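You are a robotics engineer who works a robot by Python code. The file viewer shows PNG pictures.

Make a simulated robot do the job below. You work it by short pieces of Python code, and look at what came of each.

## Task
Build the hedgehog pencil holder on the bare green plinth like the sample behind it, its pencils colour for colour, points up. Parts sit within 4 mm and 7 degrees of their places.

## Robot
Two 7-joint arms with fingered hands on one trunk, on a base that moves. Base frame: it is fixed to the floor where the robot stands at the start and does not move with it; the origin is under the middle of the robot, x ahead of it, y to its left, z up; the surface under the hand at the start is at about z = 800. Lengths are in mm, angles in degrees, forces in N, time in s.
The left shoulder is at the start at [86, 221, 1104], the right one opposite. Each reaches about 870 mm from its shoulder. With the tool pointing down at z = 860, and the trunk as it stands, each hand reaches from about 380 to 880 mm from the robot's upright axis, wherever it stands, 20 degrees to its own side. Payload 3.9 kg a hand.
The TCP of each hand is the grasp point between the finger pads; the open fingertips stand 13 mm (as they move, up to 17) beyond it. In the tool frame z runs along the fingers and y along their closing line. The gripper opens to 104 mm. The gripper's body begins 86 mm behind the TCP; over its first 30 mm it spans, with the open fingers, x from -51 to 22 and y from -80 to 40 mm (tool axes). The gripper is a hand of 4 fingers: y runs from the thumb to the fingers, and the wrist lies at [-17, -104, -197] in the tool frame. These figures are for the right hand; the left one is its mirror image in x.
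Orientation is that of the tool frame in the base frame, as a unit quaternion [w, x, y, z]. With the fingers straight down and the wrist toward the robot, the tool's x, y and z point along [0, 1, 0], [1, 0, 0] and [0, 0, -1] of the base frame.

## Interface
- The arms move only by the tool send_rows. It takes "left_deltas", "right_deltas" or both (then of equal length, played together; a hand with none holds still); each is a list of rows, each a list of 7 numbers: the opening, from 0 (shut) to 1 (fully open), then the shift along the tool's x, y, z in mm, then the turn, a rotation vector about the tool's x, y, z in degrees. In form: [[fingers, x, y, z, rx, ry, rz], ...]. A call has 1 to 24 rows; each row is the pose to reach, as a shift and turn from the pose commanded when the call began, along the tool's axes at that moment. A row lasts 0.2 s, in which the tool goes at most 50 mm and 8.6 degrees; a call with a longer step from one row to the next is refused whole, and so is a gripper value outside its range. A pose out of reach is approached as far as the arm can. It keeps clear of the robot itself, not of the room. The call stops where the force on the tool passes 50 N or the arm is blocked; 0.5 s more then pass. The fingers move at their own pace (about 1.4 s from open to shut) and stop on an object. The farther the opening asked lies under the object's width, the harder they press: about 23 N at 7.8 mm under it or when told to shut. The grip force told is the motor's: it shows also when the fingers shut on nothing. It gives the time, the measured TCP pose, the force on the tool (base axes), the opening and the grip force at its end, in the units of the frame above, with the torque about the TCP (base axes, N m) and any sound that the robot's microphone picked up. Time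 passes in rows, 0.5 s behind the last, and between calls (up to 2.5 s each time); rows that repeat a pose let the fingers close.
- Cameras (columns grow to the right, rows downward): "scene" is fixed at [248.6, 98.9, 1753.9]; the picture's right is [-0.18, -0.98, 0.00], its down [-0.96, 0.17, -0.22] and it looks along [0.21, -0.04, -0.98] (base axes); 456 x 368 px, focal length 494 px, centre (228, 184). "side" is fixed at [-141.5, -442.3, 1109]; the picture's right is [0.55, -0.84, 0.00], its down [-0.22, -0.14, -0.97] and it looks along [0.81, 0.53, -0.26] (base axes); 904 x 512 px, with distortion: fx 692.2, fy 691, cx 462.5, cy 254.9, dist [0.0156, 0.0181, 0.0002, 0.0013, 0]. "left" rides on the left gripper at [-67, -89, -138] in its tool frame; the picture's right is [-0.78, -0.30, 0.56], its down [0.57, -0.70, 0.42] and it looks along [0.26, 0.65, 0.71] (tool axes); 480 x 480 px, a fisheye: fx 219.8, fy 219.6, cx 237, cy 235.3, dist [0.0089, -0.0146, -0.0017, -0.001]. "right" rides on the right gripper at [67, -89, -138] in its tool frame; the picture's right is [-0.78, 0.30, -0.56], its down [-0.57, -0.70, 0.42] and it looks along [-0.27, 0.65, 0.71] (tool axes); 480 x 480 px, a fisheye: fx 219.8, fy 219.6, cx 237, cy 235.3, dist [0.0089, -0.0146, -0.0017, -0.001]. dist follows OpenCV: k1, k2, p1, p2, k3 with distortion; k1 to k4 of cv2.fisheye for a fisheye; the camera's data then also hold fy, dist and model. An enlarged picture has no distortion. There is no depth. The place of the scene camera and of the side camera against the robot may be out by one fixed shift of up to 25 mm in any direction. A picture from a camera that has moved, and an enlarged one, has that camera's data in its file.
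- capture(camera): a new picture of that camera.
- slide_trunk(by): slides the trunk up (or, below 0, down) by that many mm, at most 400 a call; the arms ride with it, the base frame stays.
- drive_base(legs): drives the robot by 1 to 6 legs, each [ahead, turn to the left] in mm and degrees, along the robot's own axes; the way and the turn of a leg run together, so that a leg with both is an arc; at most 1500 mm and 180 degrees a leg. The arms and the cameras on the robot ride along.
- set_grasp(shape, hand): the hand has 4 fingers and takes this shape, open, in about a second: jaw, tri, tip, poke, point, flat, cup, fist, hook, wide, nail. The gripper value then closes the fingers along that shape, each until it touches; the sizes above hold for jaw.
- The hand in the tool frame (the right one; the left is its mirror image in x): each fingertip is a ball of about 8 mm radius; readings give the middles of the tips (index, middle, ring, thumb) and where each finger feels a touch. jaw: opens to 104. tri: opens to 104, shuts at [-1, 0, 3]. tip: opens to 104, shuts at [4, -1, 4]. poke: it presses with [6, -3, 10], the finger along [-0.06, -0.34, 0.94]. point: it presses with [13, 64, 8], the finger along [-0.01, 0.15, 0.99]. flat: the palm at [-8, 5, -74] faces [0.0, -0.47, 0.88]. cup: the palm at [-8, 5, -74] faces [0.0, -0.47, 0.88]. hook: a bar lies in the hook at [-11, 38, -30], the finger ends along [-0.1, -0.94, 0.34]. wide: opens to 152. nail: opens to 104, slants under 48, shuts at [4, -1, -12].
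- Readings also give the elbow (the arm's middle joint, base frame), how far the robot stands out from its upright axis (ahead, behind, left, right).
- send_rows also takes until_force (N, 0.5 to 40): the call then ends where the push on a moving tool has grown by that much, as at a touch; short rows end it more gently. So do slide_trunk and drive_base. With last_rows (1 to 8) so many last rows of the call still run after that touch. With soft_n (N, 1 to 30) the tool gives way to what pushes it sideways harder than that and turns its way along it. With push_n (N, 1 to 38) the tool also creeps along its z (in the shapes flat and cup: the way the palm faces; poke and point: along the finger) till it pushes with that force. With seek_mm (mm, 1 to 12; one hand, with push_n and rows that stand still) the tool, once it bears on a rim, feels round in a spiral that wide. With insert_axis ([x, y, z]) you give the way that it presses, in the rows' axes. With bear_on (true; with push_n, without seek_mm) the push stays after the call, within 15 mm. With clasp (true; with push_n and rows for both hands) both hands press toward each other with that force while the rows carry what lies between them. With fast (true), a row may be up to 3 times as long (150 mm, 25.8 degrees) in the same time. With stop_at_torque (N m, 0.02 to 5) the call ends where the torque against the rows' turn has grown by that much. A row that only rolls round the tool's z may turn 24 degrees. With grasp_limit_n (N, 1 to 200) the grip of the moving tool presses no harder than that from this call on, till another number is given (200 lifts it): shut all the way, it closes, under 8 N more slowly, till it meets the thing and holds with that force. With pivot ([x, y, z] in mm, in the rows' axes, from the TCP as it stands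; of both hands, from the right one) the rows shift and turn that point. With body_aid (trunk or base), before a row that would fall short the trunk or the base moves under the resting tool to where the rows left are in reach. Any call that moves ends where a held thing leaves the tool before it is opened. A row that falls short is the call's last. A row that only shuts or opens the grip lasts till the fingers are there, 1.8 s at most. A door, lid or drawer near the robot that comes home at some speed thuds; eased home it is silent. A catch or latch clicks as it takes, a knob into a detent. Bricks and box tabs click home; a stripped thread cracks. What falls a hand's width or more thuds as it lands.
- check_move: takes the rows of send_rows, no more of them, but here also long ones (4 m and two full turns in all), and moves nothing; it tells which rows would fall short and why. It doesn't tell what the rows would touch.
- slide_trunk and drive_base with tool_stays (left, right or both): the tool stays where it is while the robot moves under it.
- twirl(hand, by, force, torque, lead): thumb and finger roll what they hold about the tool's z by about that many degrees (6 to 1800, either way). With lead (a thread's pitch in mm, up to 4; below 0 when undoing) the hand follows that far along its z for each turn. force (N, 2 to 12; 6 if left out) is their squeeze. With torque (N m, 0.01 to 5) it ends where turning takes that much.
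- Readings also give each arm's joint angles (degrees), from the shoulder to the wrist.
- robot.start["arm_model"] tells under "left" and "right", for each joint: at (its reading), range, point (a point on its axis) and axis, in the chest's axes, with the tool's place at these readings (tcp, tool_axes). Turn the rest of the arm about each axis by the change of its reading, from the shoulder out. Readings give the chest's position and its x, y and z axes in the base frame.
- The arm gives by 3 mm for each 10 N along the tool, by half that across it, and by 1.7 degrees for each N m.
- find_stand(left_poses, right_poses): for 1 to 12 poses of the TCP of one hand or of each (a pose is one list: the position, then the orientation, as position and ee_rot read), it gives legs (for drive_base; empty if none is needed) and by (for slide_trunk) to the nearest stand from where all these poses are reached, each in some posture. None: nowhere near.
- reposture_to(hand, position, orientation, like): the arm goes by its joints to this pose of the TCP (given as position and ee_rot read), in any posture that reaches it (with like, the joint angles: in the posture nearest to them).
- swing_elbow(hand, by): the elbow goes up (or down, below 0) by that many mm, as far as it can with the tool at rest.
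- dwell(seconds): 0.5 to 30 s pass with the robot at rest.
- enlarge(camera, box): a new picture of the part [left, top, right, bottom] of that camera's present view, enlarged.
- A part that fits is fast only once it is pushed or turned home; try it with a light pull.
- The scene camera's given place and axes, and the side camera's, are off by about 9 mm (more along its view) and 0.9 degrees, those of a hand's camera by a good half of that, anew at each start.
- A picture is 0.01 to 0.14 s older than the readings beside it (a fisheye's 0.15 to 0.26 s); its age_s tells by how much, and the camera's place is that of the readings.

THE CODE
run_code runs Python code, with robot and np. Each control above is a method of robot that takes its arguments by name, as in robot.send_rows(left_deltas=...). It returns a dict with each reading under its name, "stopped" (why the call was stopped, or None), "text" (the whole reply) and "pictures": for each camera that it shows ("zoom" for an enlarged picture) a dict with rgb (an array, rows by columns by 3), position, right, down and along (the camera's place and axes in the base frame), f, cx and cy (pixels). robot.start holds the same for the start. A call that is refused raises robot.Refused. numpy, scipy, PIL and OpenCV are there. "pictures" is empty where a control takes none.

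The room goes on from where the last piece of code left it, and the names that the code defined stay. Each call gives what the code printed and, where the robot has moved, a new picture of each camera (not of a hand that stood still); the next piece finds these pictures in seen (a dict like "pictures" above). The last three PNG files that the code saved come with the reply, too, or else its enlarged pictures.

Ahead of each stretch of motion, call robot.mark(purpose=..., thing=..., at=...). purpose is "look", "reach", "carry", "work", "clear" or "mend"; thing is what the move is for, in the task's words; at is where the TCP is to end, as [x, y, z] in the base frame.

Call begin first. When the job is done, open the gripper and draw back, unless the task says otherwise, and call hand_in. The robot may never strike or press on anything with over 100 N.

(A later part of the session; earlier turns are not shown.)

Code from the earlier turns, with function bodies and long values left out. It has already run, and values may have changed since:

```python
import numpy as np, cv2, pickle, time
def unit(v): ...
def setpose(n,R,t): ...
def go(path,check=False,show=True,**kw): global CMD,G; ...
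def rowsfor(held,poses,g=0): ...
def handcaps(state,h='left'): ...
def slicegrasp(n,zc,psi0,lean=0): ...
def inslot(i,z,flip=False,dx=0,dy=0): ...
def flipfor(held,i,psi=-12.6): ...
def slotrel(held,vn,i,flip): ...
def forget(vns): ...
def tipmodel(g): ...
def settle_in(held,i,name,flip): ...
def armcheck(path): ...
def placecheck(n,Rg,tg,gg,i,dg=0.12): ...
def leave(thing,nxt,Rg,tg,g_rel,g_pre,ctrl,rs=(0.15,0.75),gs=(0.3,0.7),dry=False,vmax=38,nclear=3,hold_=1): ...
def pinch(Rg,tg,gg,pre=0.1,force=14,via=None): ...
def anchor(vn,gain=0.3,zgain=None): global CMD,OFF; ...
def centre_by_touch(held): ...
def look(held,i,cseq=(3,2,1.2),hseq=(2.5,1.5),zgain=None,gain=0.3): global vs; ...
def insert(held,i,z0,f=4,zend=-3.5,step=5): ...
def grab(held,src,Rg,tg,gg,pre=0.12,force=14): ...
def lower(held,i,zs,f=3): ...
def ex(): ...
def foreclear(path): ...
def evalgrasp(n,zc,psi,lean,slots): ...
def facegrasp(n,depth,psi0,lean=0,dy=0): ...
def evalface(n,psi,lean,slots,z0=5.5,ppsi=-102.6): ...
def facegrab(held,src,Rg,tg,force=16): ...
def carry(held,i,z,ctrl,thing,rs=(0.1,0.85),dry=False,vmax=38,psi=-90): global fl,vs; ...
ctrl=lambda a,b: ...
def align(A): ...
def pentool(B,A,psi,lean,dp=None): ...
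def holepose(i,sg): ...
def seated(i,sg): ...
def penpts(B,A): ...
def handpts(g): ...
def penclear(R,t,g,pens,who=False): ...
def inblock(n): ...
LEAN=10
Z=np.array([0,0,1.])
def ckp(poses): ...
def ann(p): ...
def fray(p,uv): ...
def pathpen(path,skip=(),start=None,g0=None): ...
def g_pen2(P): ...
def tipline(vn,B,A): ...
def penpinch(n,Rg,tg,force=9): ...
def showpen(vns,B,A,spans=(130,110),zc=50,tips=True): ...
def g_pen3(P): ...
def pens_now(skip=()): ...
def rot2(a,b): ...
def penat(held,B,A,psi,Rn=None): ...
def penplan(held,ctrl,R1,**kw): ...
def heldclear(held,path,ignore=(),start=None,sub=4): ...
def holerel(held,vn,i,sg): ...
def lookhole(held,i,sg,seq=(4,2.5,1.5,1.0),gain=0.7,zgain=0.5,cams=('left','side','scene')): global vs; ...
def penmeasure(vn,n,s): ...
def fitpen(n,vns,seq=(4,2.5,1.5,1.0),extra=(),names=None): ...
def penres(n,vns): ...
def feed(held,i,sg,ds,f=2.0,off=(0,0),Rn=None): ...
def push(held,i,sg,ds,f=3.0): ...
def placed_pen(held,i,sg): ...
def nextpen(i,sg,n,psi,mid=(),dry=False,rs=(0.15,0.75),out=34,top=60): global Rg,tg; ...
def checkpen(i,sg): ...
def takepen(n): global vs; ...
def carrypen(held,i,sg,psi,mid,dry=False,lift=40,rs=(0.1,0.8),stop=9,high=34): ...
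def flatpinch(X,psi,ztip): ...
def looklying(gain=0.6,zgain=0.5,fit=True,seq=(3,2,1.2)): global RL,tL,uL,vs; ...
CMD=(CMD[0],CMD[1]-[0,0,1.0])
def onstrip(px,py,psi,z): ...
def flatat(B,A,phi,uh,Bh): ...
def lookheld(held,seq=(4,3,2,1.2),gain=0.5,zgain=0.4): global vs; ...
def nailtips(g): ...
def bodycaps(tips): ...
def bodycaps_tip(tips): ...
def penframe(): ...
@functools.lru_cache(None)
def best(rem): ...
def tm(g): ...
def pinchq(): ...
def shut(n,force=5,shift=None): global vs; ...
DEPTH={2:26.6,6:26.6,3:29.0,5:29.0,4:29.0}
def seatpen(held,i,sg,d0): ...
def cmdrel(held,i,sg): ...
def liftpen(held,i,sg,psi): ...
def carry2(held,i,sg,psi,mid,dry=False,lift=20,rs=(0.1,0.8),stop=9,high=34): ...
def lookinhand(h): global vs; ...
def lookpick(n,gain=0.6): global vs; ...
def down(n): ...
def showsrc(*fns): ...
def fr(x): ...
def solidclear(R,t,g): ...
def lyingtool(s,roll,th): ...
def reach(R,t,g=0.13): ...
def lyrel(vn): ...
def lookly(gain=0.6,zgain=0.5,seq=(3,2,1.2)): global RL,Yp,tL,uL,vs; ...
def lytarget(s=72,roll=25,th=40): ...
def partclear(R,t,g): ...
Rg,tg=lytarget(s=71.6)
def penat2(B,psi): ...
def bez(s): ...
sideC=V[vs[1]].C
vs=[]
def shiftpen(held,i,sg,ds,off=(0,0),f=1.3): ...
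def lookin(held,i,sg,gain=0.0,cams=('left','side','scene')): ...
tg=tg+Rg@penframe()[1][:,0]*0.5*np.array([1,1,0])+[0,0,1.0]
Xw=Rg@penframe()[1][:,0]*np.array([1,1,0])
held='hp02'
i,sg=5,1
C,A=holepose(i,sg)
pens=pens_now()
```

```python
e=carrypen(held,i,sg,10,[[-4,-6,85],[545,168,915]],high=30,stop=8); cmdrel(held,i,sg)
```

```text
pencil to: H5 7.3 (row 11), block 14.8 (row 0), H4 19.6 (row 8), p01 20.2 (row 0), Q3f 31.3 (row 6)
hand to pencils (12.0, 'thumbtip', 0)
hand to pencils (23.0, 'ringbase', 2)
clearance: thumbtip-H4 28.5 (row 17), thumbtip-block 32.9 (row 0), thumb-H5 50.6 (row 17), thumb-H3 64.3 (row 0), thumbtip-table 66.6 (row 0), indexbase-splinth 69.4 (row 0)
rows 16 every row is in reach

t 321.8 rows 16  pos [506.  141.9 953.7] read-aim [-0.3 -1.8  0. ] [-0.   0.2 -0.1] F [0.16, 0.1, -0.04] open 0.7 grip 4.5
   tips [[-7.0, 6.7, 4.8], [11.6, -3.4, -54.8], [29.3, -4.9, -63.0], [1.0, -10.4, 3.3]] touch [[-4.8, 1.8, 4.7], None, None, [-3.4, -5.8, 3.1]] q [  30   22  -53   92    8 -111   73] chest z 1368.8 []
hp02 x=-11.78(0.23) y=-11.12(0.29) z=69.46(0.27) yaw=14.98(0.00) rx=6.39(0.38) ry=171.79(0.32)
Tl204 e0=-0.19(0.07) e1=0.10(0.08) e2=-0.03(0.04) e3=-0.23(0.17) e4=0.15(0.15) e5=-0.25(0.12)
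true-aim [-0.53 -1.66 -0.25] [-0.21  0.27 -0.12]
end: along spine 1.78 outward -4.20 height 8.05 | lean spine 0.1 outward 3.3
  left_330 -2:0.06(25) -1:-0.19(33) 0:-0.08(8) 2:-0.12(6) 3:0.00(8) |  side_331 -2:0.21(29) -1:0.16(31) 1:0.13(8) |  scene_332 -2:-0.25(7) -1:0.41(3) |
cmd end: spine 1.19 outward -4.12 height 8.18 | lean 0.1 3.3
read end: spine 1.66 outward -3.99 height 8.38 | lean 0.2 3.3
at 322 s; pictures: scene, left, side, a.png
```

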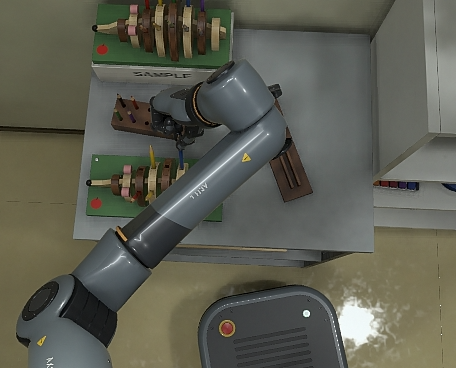

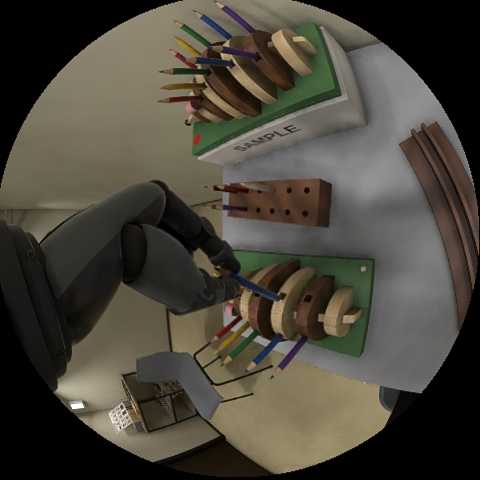

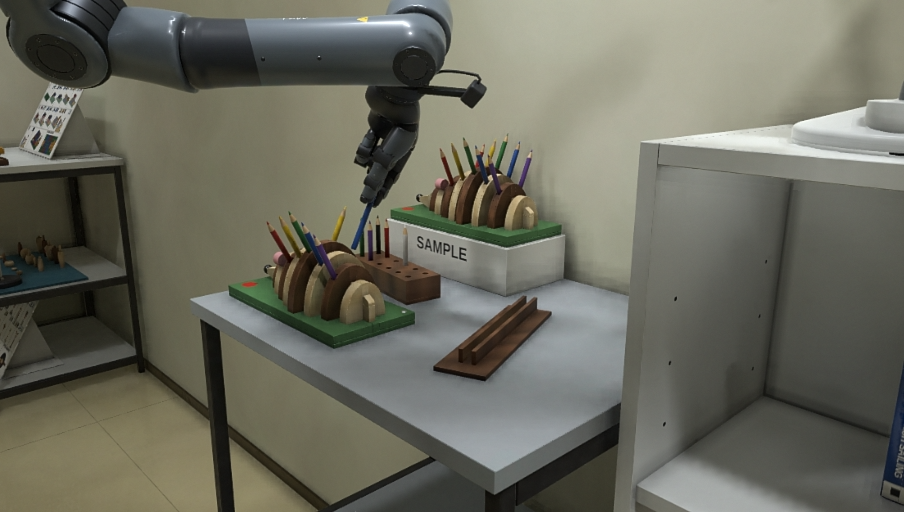

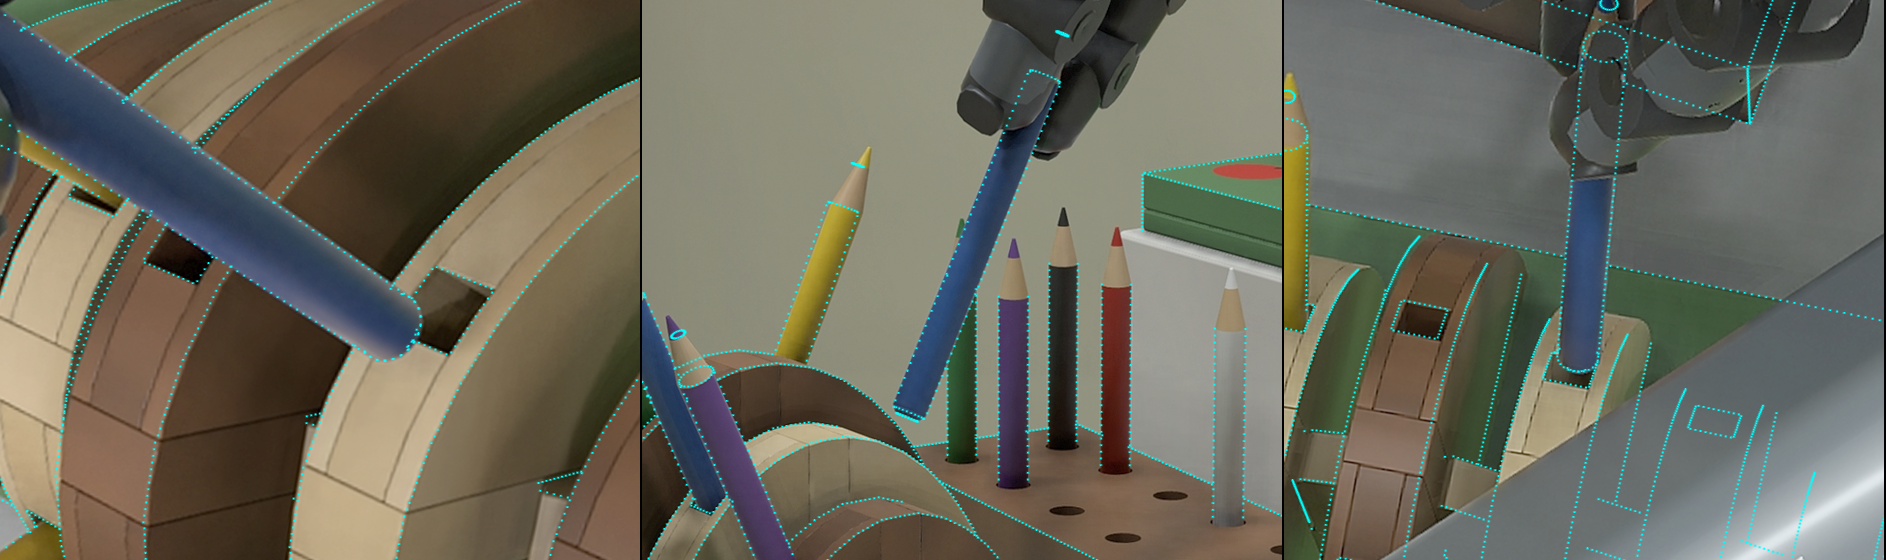

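```python
r=feed(held,i,sg,[7,4.5,3.2,3.2,3.2],f=1.5)
e=lookhole(held,i,sg,(2.5,1.5,1.0),gain=0.5); penres(held,vs); cmdrel(held,i,sg)
```

```text
t 323.3 rows 5  pos [503.4 143.7 948.3] read-aim [-0.9 -0.6 -0.7] [ 0.3 -0.1  0.1] F [0.37, 0.19, 0.07] open 1.9 grip 5.8
   tips [[-6.9, 6.9, 4.1], [11.6, -3.4, -54.8], [29.3, -4.9, -63.0], [0.1, -11.1, 2.8]] touch [[-6.0, 0.7, 4.0], None, None, [-2.5, -4.9, 3.0]] q [  28   24  -54   94    6 -109   75] chest z 1368.8 []
hp02 x=-12.62(0.25) y=-11.55(0.30) z=68.83(0.27) yaw=14.98(0.00) rx=6.23(0.40) ry=171.53(0.34)
Tl206 e0=-0.02(0.07) e1=0.16(0.08) e2=-0.18(0.04) e3=0.25(0.16) e4=0.69(0.15) e5=0.02(0.12)
true-aim [-0.62  0.12 -0.67] [ 0.28  0.02 -0.05]
end: along spine 0.73 outward -0.29 height 2.79 | lean spine 0.0 outward -0.2
  left_333 -2:0.30(25) -1:0.09(34) 0:0.34(8) 2:0.00(6) 3:0.09(8) |  side_334 -2:-0.23(29) -1:-0.19(29) 1:-0.17(8) |  scene_335 -2:-0.05(18) -1:0.35(13) |
cmd end: spine 0.89 outward -0.09 height 3.23 | lean -0.1 -0.3
read end: spine 1.48 outward -0.16 height 2.74 | lean -0.0 -0.4
at 323 s; pictures: scene, left, side, a.png
```

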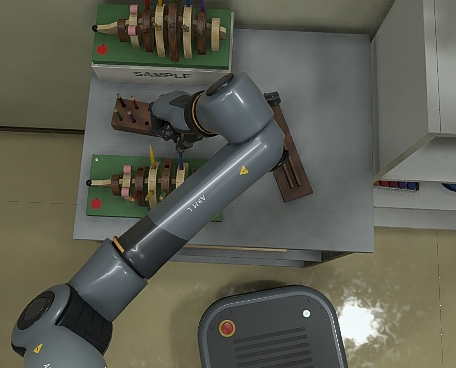

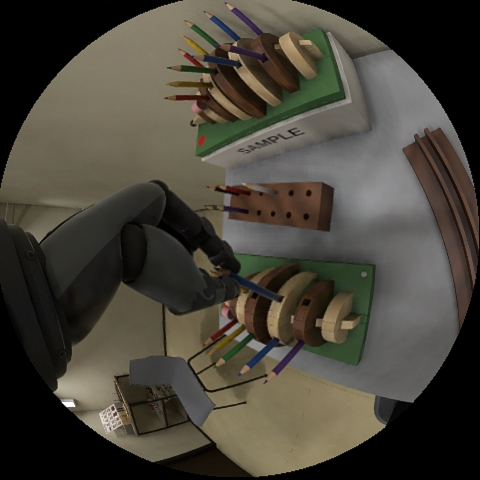

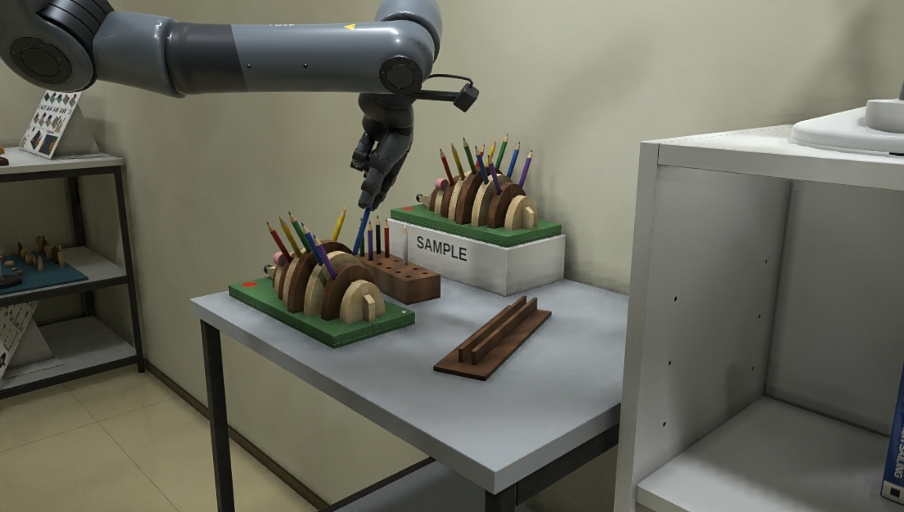

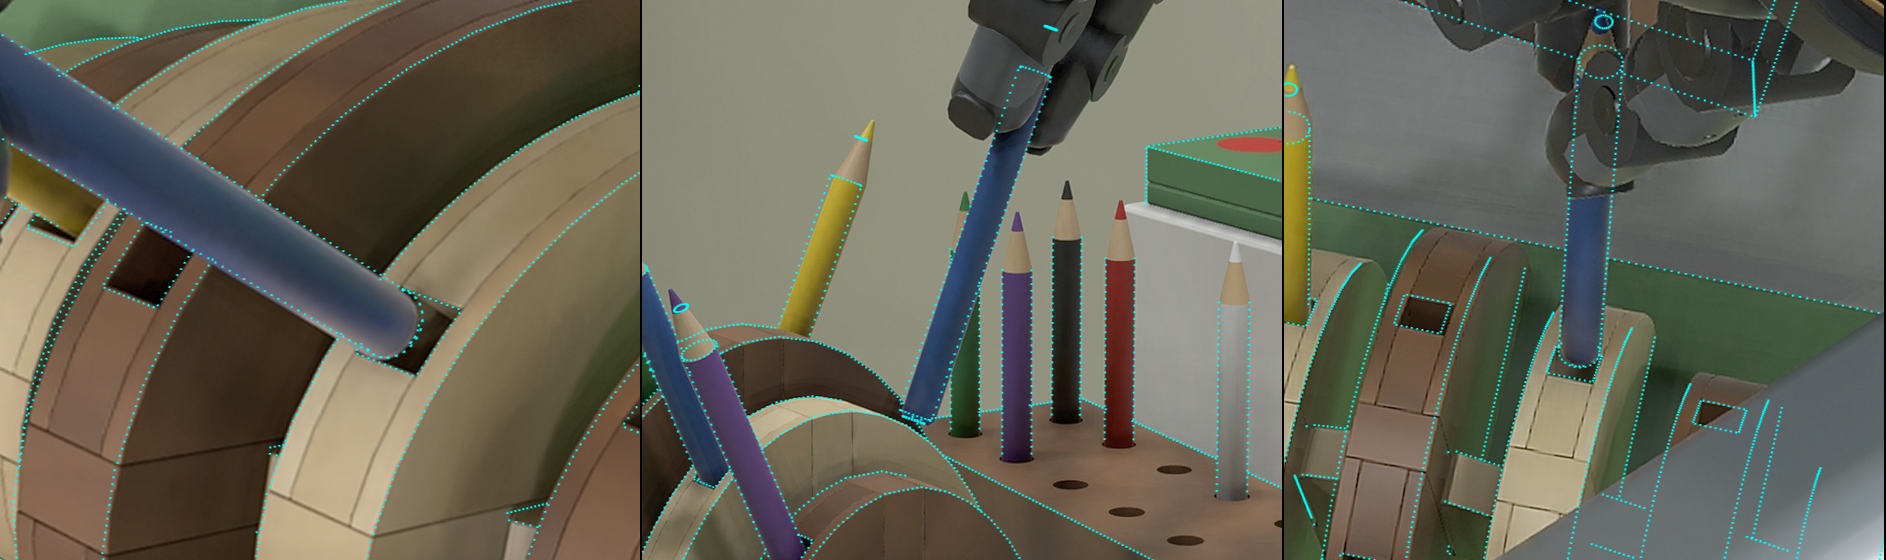

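```python
r=shiftpen(held,i,sg,[2,0.4,-0.8,-0.8,-0.8],off=(-0.65,0.0))
e=lookin(held,i,sg)
```

```text
t 324.5 rows 5  pos [501.7 145.6 945.7] read-aim [-0.8  0.3  0.7] [ 0.2 -0.2  0.2] F [0.1, 0.39, 0.19] open 2.4 grip 4.6
   tips [[-6.9, 6.9, 4.1], [11.6, -3.4, -54.8], [29.3, -4.9, -63.0], [0.1, -11.1, 2.8]] touch [[-5.9, 0.0, 2.8], None, None, [-3.2, -4.9, 3.1]] q [  28   24  -54   94    6 -108   75] chest z 1368.8 []
hp02 x=-13.72(0.25) y=-10.94(0.37) z=69.82(0.50) yaw=14.98(0.00) rx=6.09(0.49) ry=170.40(0.42)
Tl208 e0=0.00(0.07) e1=0.12(0.08) e2=-0.19(0.04) e3=0.25(0.16) e4=-0.02(0.15) e5=0.04(0.12)
true-aim [-0.54  0.26  0.76] [ 0.16 -0.03 -0.04]
end: along spine 0.05 outward 0.35 height -1.37 | lean spine -0.8 outward -0.9
  left_336 -2:0.07(26) -1:-0.22(33) 0:-0.20(5) 2:-0.03(6) 3:0.07(8) |  side_337 -2:0.09(28) -1:0.06(31) |  scene_338 -2:0.10(17) -1:-0.05(14) |
slid up in pinch -1.01, end moved sideways 1.25
at 325 s; pictures: scene, side, a.png
```

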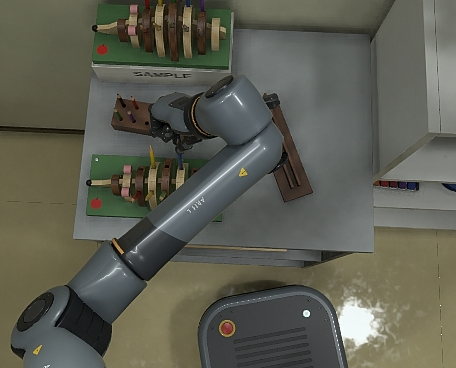

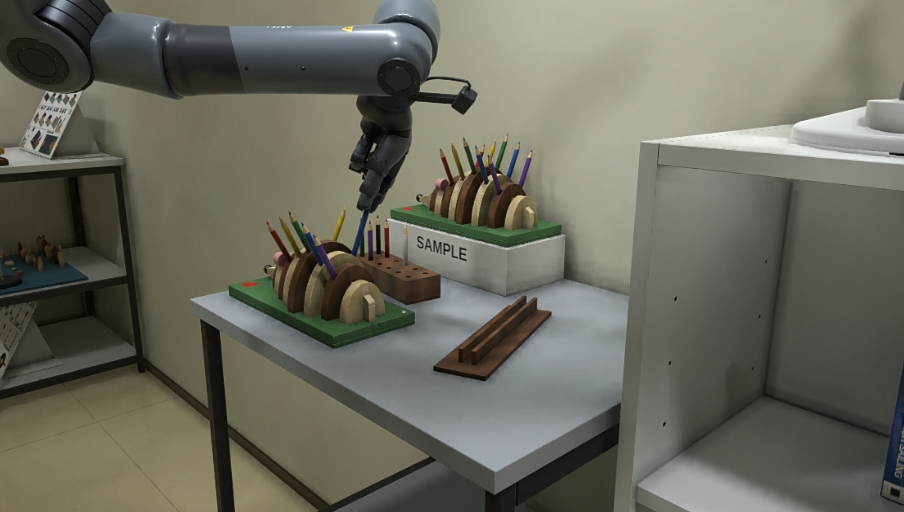

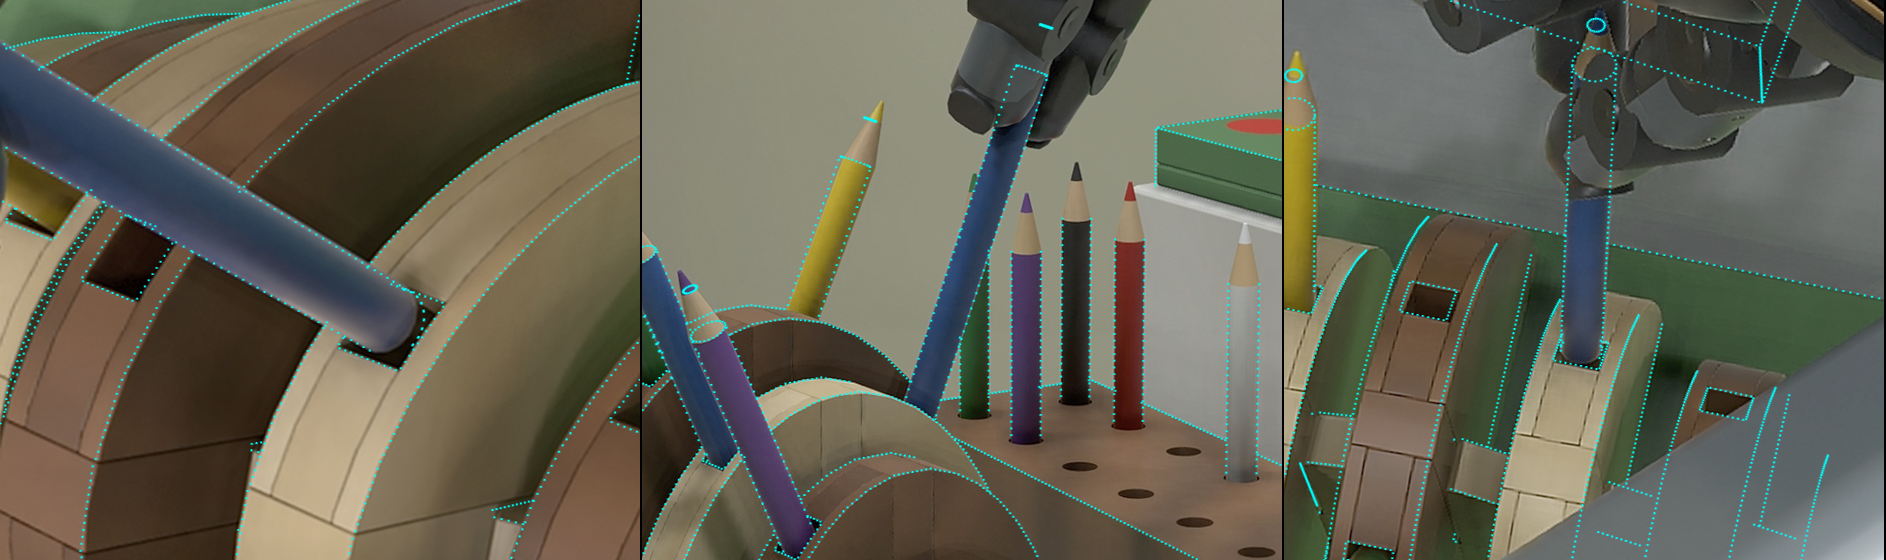

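```python
r=shiftpen(held,i,sg,[-2.8,-4.6,-6.5,-6.5,-6.5],off=(0.0,-0.6))
e=lookin(held,i,sg,gain=0.5); cmdrel(held,i,sg)
```

```text
t 325.7 rows 5  pos [500.6 146.6 939.8] read-aim [ 0.5  0.8 -1.1] [ 0.2 -0.2  0.2] F [-0.47, -0.24, -0.47] open 2.4 grip 5.0
   tips [[-6.9, 6.9, 4.1], [11.6, -3.4, -54.8], [29.3, -4.9, -63.0], [0.1, -11.1, 2.8]] touch [[-5.4, 1.6, 4.7], None, None, [-2.7, -4.6, 3.3]] q [  27   24  -54   94    5 -108   75] chest z 1368.8 []
hp02 x=-12.97(0.42) y=-11.14(0.62) z=69.91(0.74) yaw=14.98(0.00) rx=6.43(0.80) ry=170.91(0.77)
Tl210 e0=-0.02(0.07) e1=0.14(0.08) e2=-0.18(0.04) e3=-0.32(0.15) e4=-0.73(0.14) e5=0.12(0.11)
true-aim [ 0.19  0.02 -1.03] [ 0.14 -0.01 -0.03]
end: along spine -0.24 outward 0.52 height -7.41 | lean spine -0.6 outward -0.3
  left_339 -2:0.14(22) -1:-0.17(34) 2:-0.04(5) 3:0.05(8) |  side_340 -2:0.09(25) -1:0.02(27) |  scene_341 -2:-0.00(17) -1:-0.10(14) |
slid up in pinch -0.02, end moved sideways 0.78
cmd end: spine -0.12 outward 0.24 height -6.97 | lean -0.7 -0.3
read end: spine -1.00 outward 0.88 height -7.45 | lean -0.6 -0.4
at 326 s; pictures: scene, left, side, a.png
```

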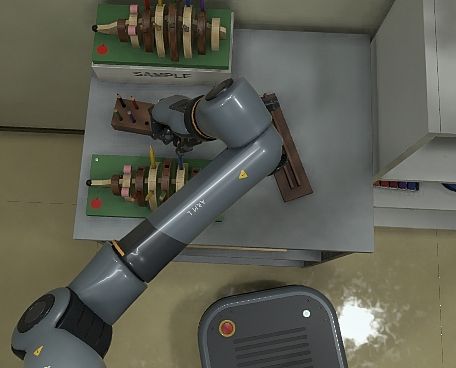

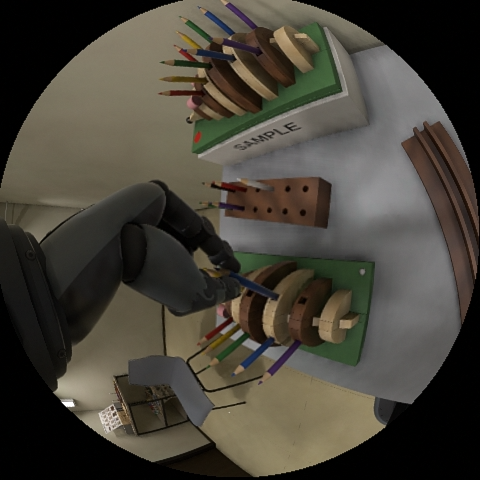

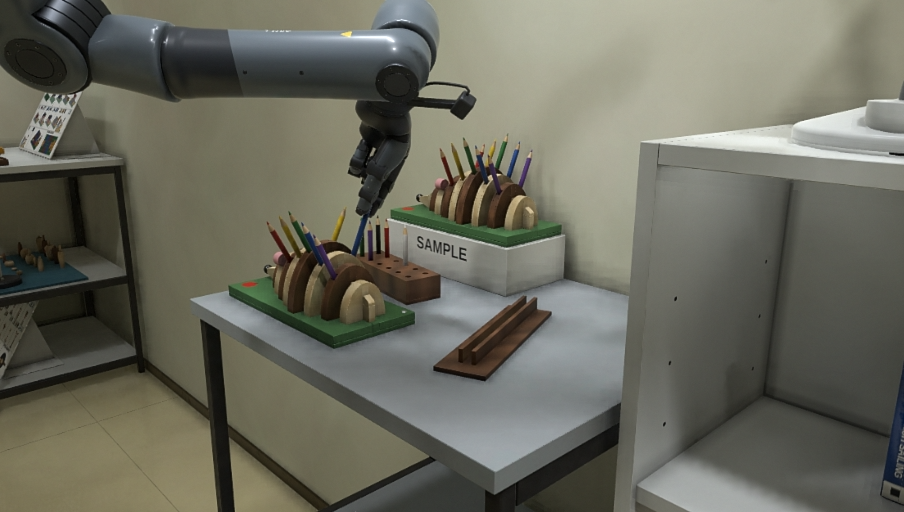

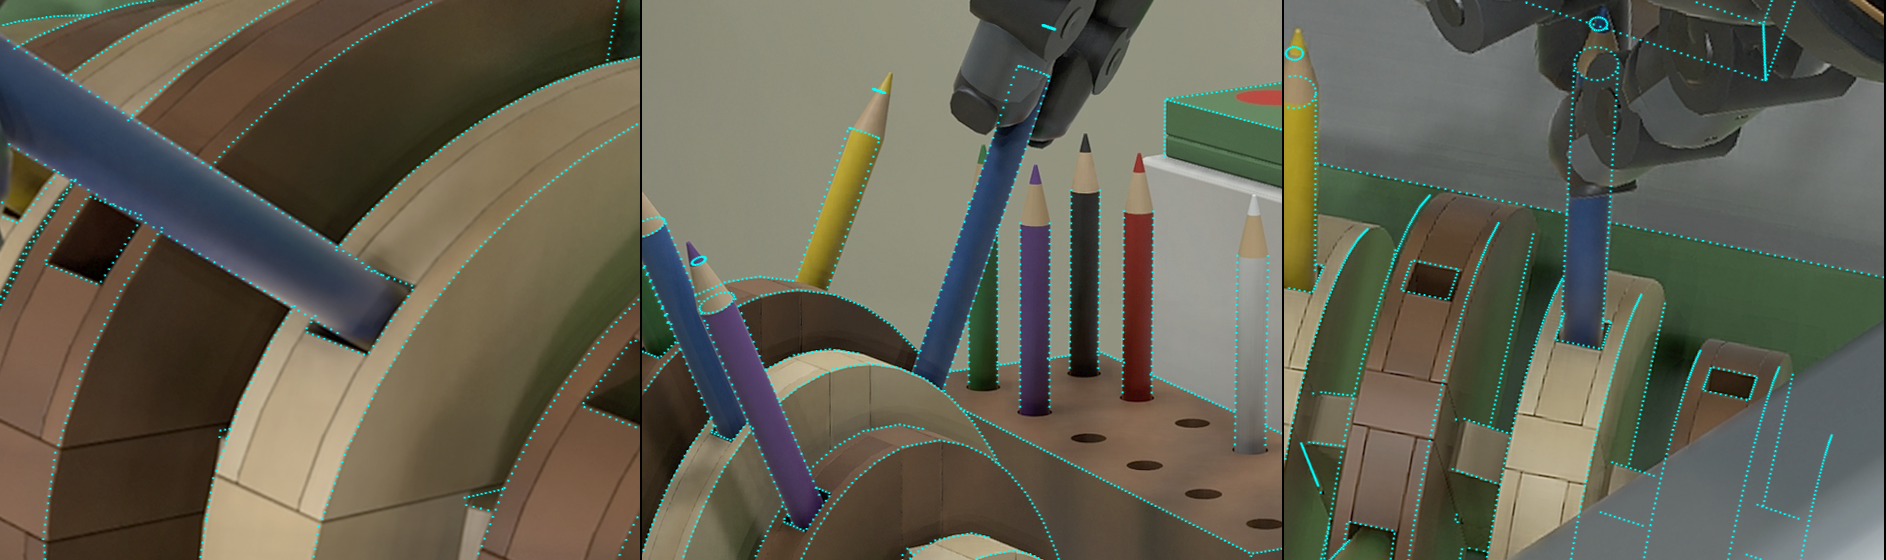

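```python
r=push(held,i,sg,[-10,-14.5,-19,-23.5,-27,-28.3,-28.3],f=2.0); cmdrel(held,i,sg)
if not r['stopped']:
    print(placed_pen(held,i,sg)); B,A_=holepose(5,1); setpose('Q5f',align(A_),B-A_*29)
    for psi in(-30,-15,0,10,15,20,30):
        R_,t_=pentool(inblock('p11')[0],Z,psi,LEAN); print(psi,end=' '); pathpen([(R_,t_+[0,0,z],0.13) for z in(12,0,-2)],('p11',),start=(R_,t_+[0,0,30]),g0=0.13)
    nextpen(5,1,'p11',15,mid=[[560,170,985]],dry=True,out=36,top=52)
```

```text
t 327.6 rows 7  pos [490.7 146.3 920.8] read-aim [-0.9 -0.5 -0.1] [ 0.1 -0.1  0.2] F [-0.5, 0.3, 0.8] open 0.1 grip 4.7
   tips [[-6.9, 6.9, 4.1], [11.6, -3.4, -54.8], [29.3, -4.9, -63.0], [1.4, -10.1, 2.4]] touch [[-4.6, 2.1, 4.0], None, None, [-2.7, -5.1, 2.8]] q [  26   24  -55   93    4 -106   76] chest z 1368.8 []
cmd end: spine 0.80 outward 0.39 height -28.29 | lean -0.7 -0.3
read end: spine 1.41 outward -0.14 height -28.71 | lean -0.6 -0.4
Q5f
-30 hand to pencils (-9.6, 'thumb', 2)
-15 hand to pencils (-3.0, 'thumb', 2)
0 hand to pencils (3.6, 'thumb', 2)
10 hand to pencils (6.3, 'thumbtip', 2)
15 hand to pencils (7.5, 'thumbtip', 1)
20 hand to pencils (6.2, 'index', 2)
30 hand to pencils (2.3, 'index', 2)
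hand to pencils (21.4, 'ringbase', 0)
hand to pencils (6.9, 'thumbtip', 0)
clearance: indextip-H4 27.9 (row 0), thumbtip-H5 28.2 (row 0), thumbtip-block 41.8 (row 12), index-splinth 44.6 (row 12), indexbase-x_p2n 50.7 (row 9), indexbase-x_s1 62.4 (row 12)
rows 14 every row is in reach

[[492, 147, 921], [495, 146, 929], [502, 145, 945], [509, 145, 956], [530, 154, 971], [556, 169, 975], [580, 186, 970], [602, 203, 958], [619, 216, 936], [623, 219, 915], [623, 219, 904], [623, 219, 895], [623, 219, 890], [623, 219, 890]]
at 328 s; pictures: scene, left, side
```

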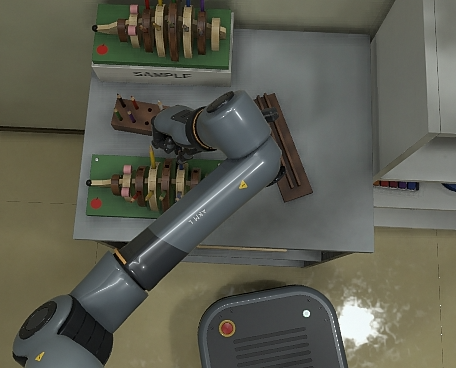

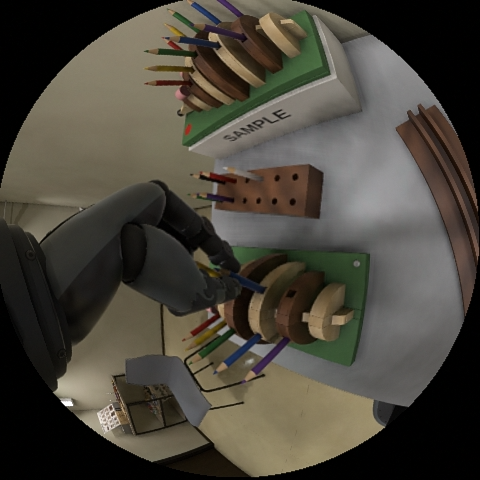

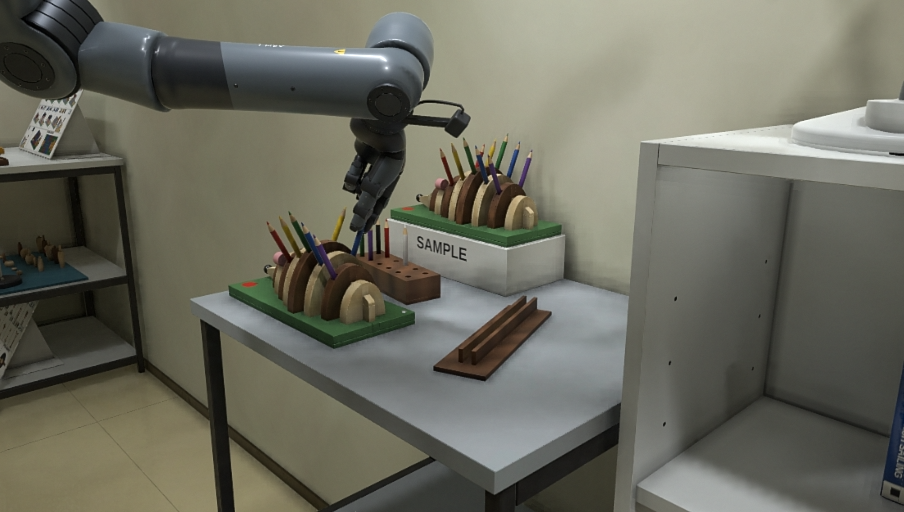

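```python
nextpen(5,1,'p11',15,mid=[[560,170,982]],out=36,top=52)
```

```text
hand to pencils (21.4, 'ringbase', 0)
hand to pencils (7.0, 'thumbtip', 0)
clearance: indextip-H4 27.9 (row 0), thumbtip-H5 28.2 (row 0), thumbtip-block 41.8 (row 11), index-splinth 44.6 (row 11), indexbase-x_p2n 50.7 (row 8), indexbase-x_s1 62.4 (row 11)
rows 13 every row is in reach

t 331.7 rows 10  pos [623.8 220.2 891.3] read-aim [0.8 1.  1.2] [-0.2 -0.3  0.2] F [0.6, 0.2, -0.8] open 10.9 grip 0.0
   tips [[-8.3, 13.9, 4.5], [10.7, -3.4, -45.6], [29.8, -7.6, -54.6], [-0.5, -16.1, 3.5]] touch None q [ 30  27 -53  73  -4 -78  89] chest z 1368.5 []
Tl211 e0=-0.02(0.02) e1=0.29(0.02) e2=-0.06(0.01) e3=0.05(0.03) e4=0.18(0.02) e5=1.82(0.04)
true-aim [0.88 1.23 3.03] [-0.17  0.03  0.15]
pinch middle - pencil axis: across -0.35 along 0.97 | below tip 7.5 | tip gap 31.0
pencil in tool [-6.52 -3.73 18.1 ] wanted [-4.1  -0.7   3.49]
end: along spine 0.06 outward 0.13 height -29.11 | lean spine 0.7 outward 0.8
  side_344 -2:0.03(23) -1:0.00(24) 2:-0.04(8) 3:0.10(8) |
at 332 s; pictures: scene, left, side, a.png, b.png
```

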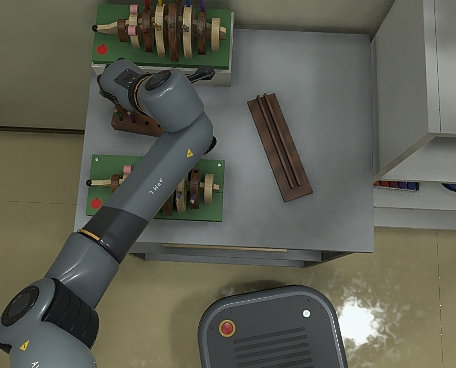

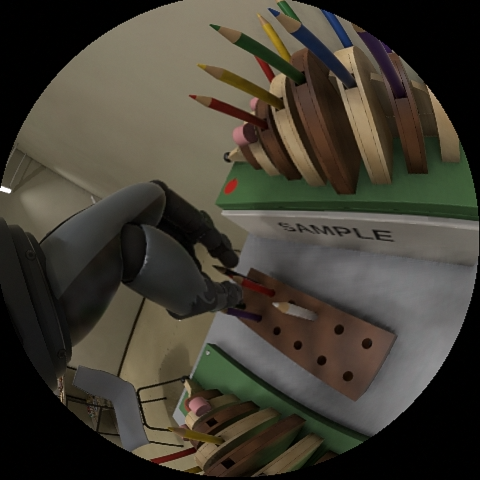

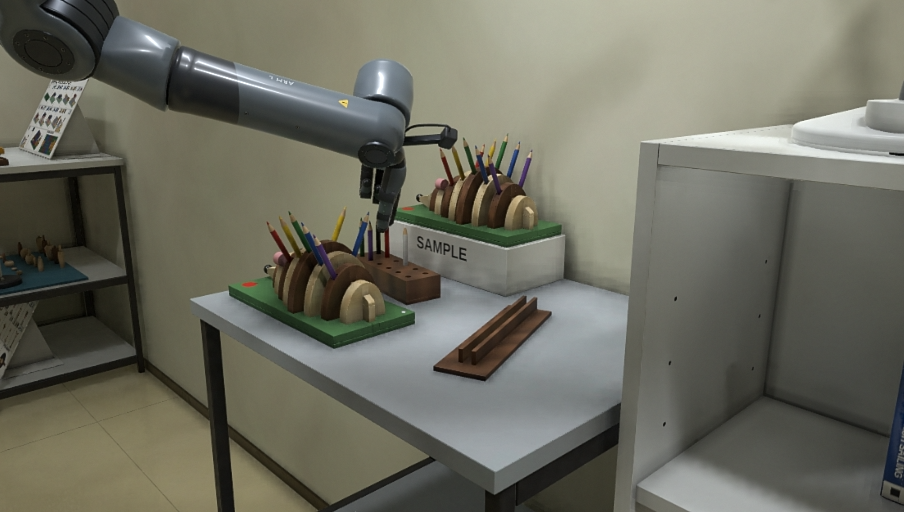

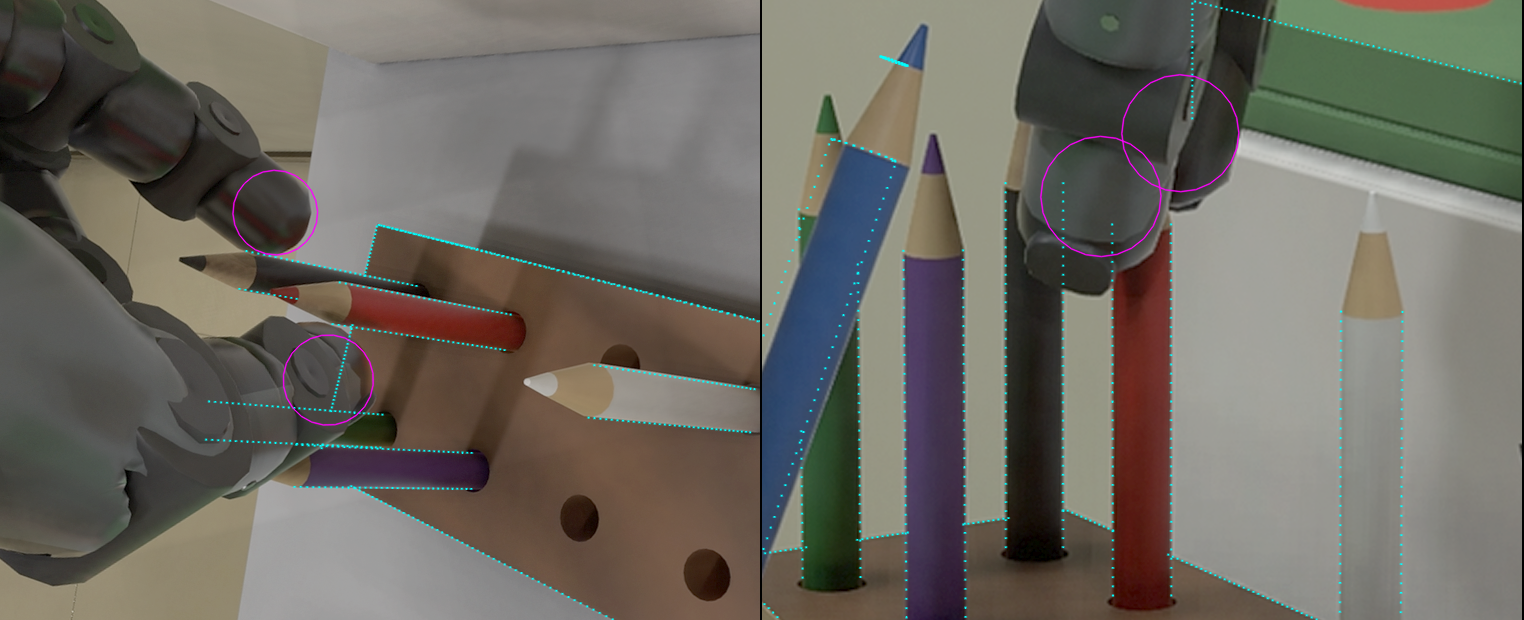

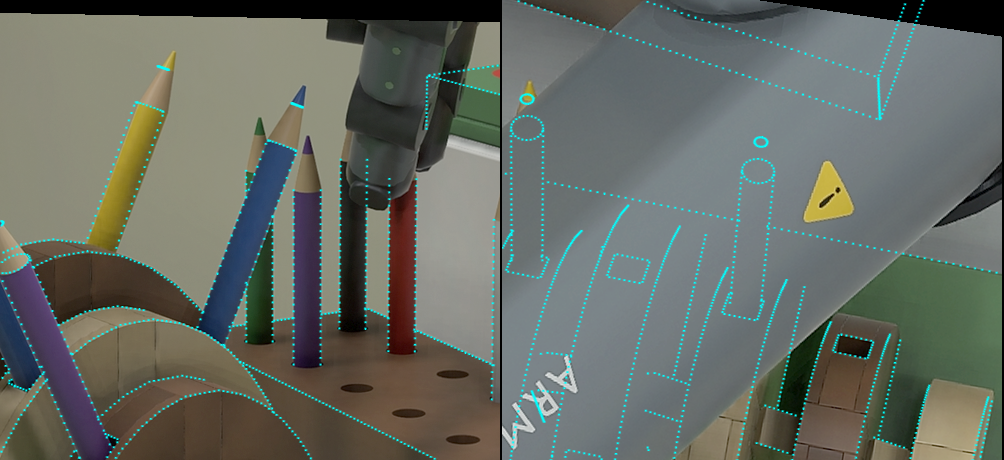

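```python
Xw=Rg@penframe()[1][:,0]*np.array([1,1,0]); tg=tg+Xw*0.8+[0,0,0.8]
down('p11')
```

```text
t 332.7 rows 5  pos [622.7 220.3 878.3] read-aim [-0.1  0.4 -0.6] [-0.3 -0.   0.1] F [0.55, 0.29, -0.11] open 10.9 grip 0.0
   tips [[-8.3, 13.9, 4.5], [10.7, -3.4, -45.6], [29.8, -7.6, -54.6], [-0.5, -16.1, 3.5]] touch None q [ 30  26 -54  70  -4 -76  90] chest z 1368.5 []
Tl213 e0=0.14(0.02) e1=0.09(0.02) e2=0.03(0.01) e3=0.48(0.03) e4=0.63(0.02) e5=-0.21(0.04)
true-aim [ 0.41  1.01 -0.8 ] [-0.17  0.04  0.15]
pinch middle - pencil axis: across -1.14 along 0.57 | below tip 22.6 | tip gap 31.0
pencil in tool [-5.26 -1.86  3.2 ] wanted [-4.1  -0.7   3.49]
at 333 s; pictures: scene, left, side, a.png
```

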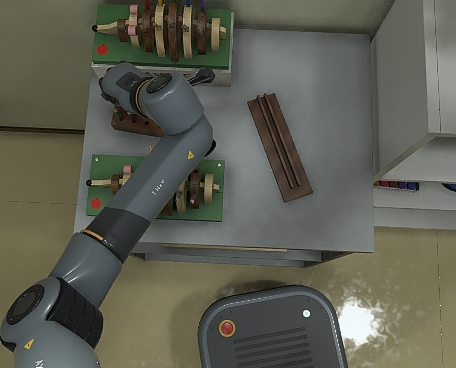

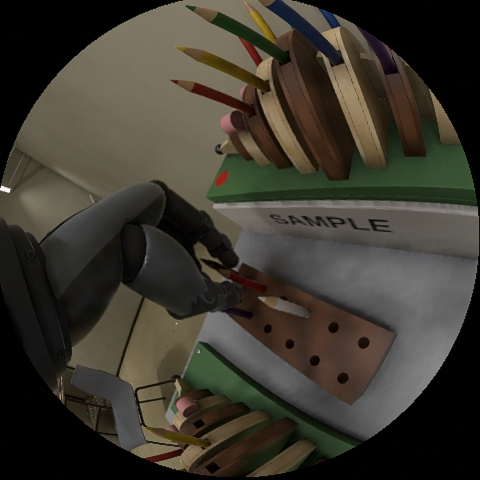

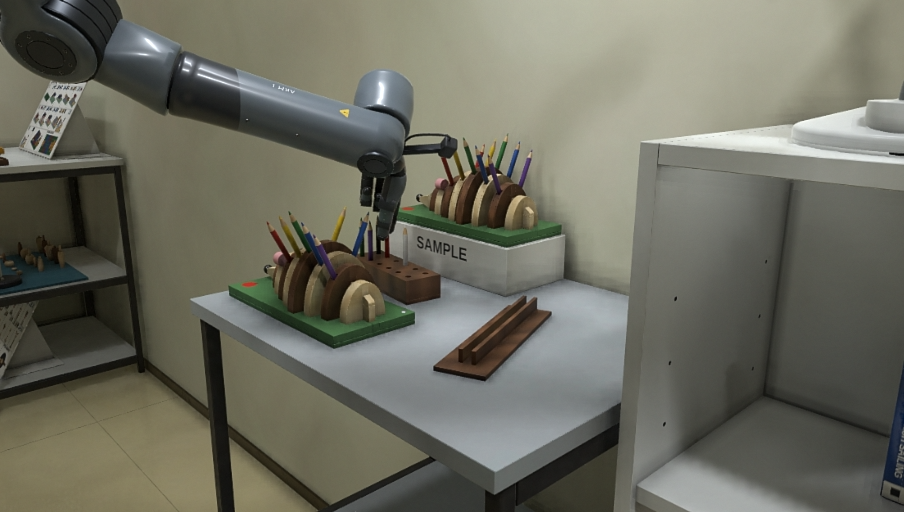

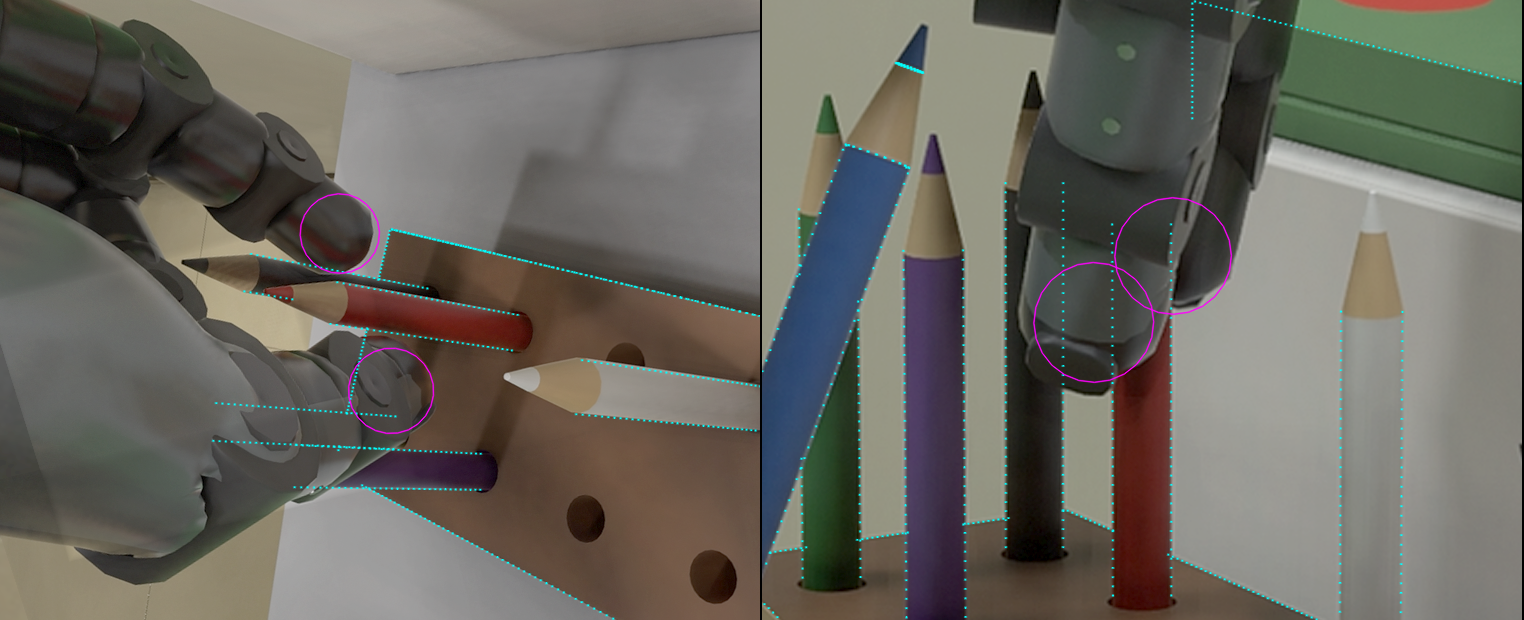

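```python
shut('p11'); held='hp11'; i,sg=2,1
C,A=holepose(i,sg)
pens=pens_now()
def optpsi(psis):
    for psi in psis:
        R,t=penat(held,C-A*DEPTH[i],A,psi); cam=t+R@[-67,-89,-138]; u1=unit(C-cam); u2=unit(C-sideC); f1=unit(u1-A*(u1@A)); f2=unit(u2-A*(u2@A)); print(psi,[(round(float(a),1),str(b)) for a,b in(penclear(R,t,0.04,pens,True),penclear(R,t,0.13,pens,True))],solidclear(R,t,0.13),'view angle %.0f'%np.degrees(np.arccos(f1@f2)),np.round(cam),reach(R,t))
optpsi((-60,-45,-30,-15,0,10))
```

```text
t 334.0 rows 3  pos [622.7 220.2 878.5] read-aim [-0.1  0.3 -0.4] [-0.2 -0.   0.2] F [0.05, -0.04, 0.03] open 0.0 grip 5.1
   tips [[-7.0, 6.3, 4.4], [11.3, -3.2, -51.6], [29.4, -7.3, -58.6], [1.4, -8.0, 2.7]] touch [[-6.5, 2.9, 4.5], None, None, [-2.3, -1.4, 2.3]] q [ 30  26 -54  70  -4 -76  90] chest z 1368.5 []
touch angles toward +x: index -22 thumb 1 mean -10 | gap 16.7
true-aim [ 0.76  0.63 -1.15] [-0.18  0.07  0.15]
  left_348 -2:0.03(15) -1:-0.09(17) 2:0.19(5) 3:0.23(5) |  side_349 -2:-0.11(15) -1:-0.15(20) |
pencil in tool [-5.07 -0.18  3.5 ]
lean [1.1 0.9]
-60 [(6.8, 'index'), (8.6, 'index')] (27.4, 'indextip', 'H3') view angle 44 [ 432.  206. 1066.] ok
-45 [(11.5, 'index'), (13.9, 'index')] (28.1, 'thumbtip', 'H2') view angle 29 [ 435.  172. 1062.] ok
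-30 [(15.2, 'indextip'), (17.6, 'indextip')] (26.2, 'thumbtip', 'H3') view angle 14 [ 446.  140. 1054.] ok
-15 [(12.7, 'thumb'), (14.5, 'thumb')] (23.8, 'thumbtip', 'H3') view angle 1 [ 465.  112. 1043.] ok
0 [(7.3, 'thumb'), (8.7, 'thumb')] (21.7, 'thumbtip', 'H3') view angle 16 [ 489.   91. 1030.] ok
10 [(3.5, 'thumb'), (4.6, 'thumb')] (20.7, 'thumbtip', 'H3') view angle 26 [ 508.   82. 1021.] ok
at 334 s; pictures: scene, left, side, a.png
```

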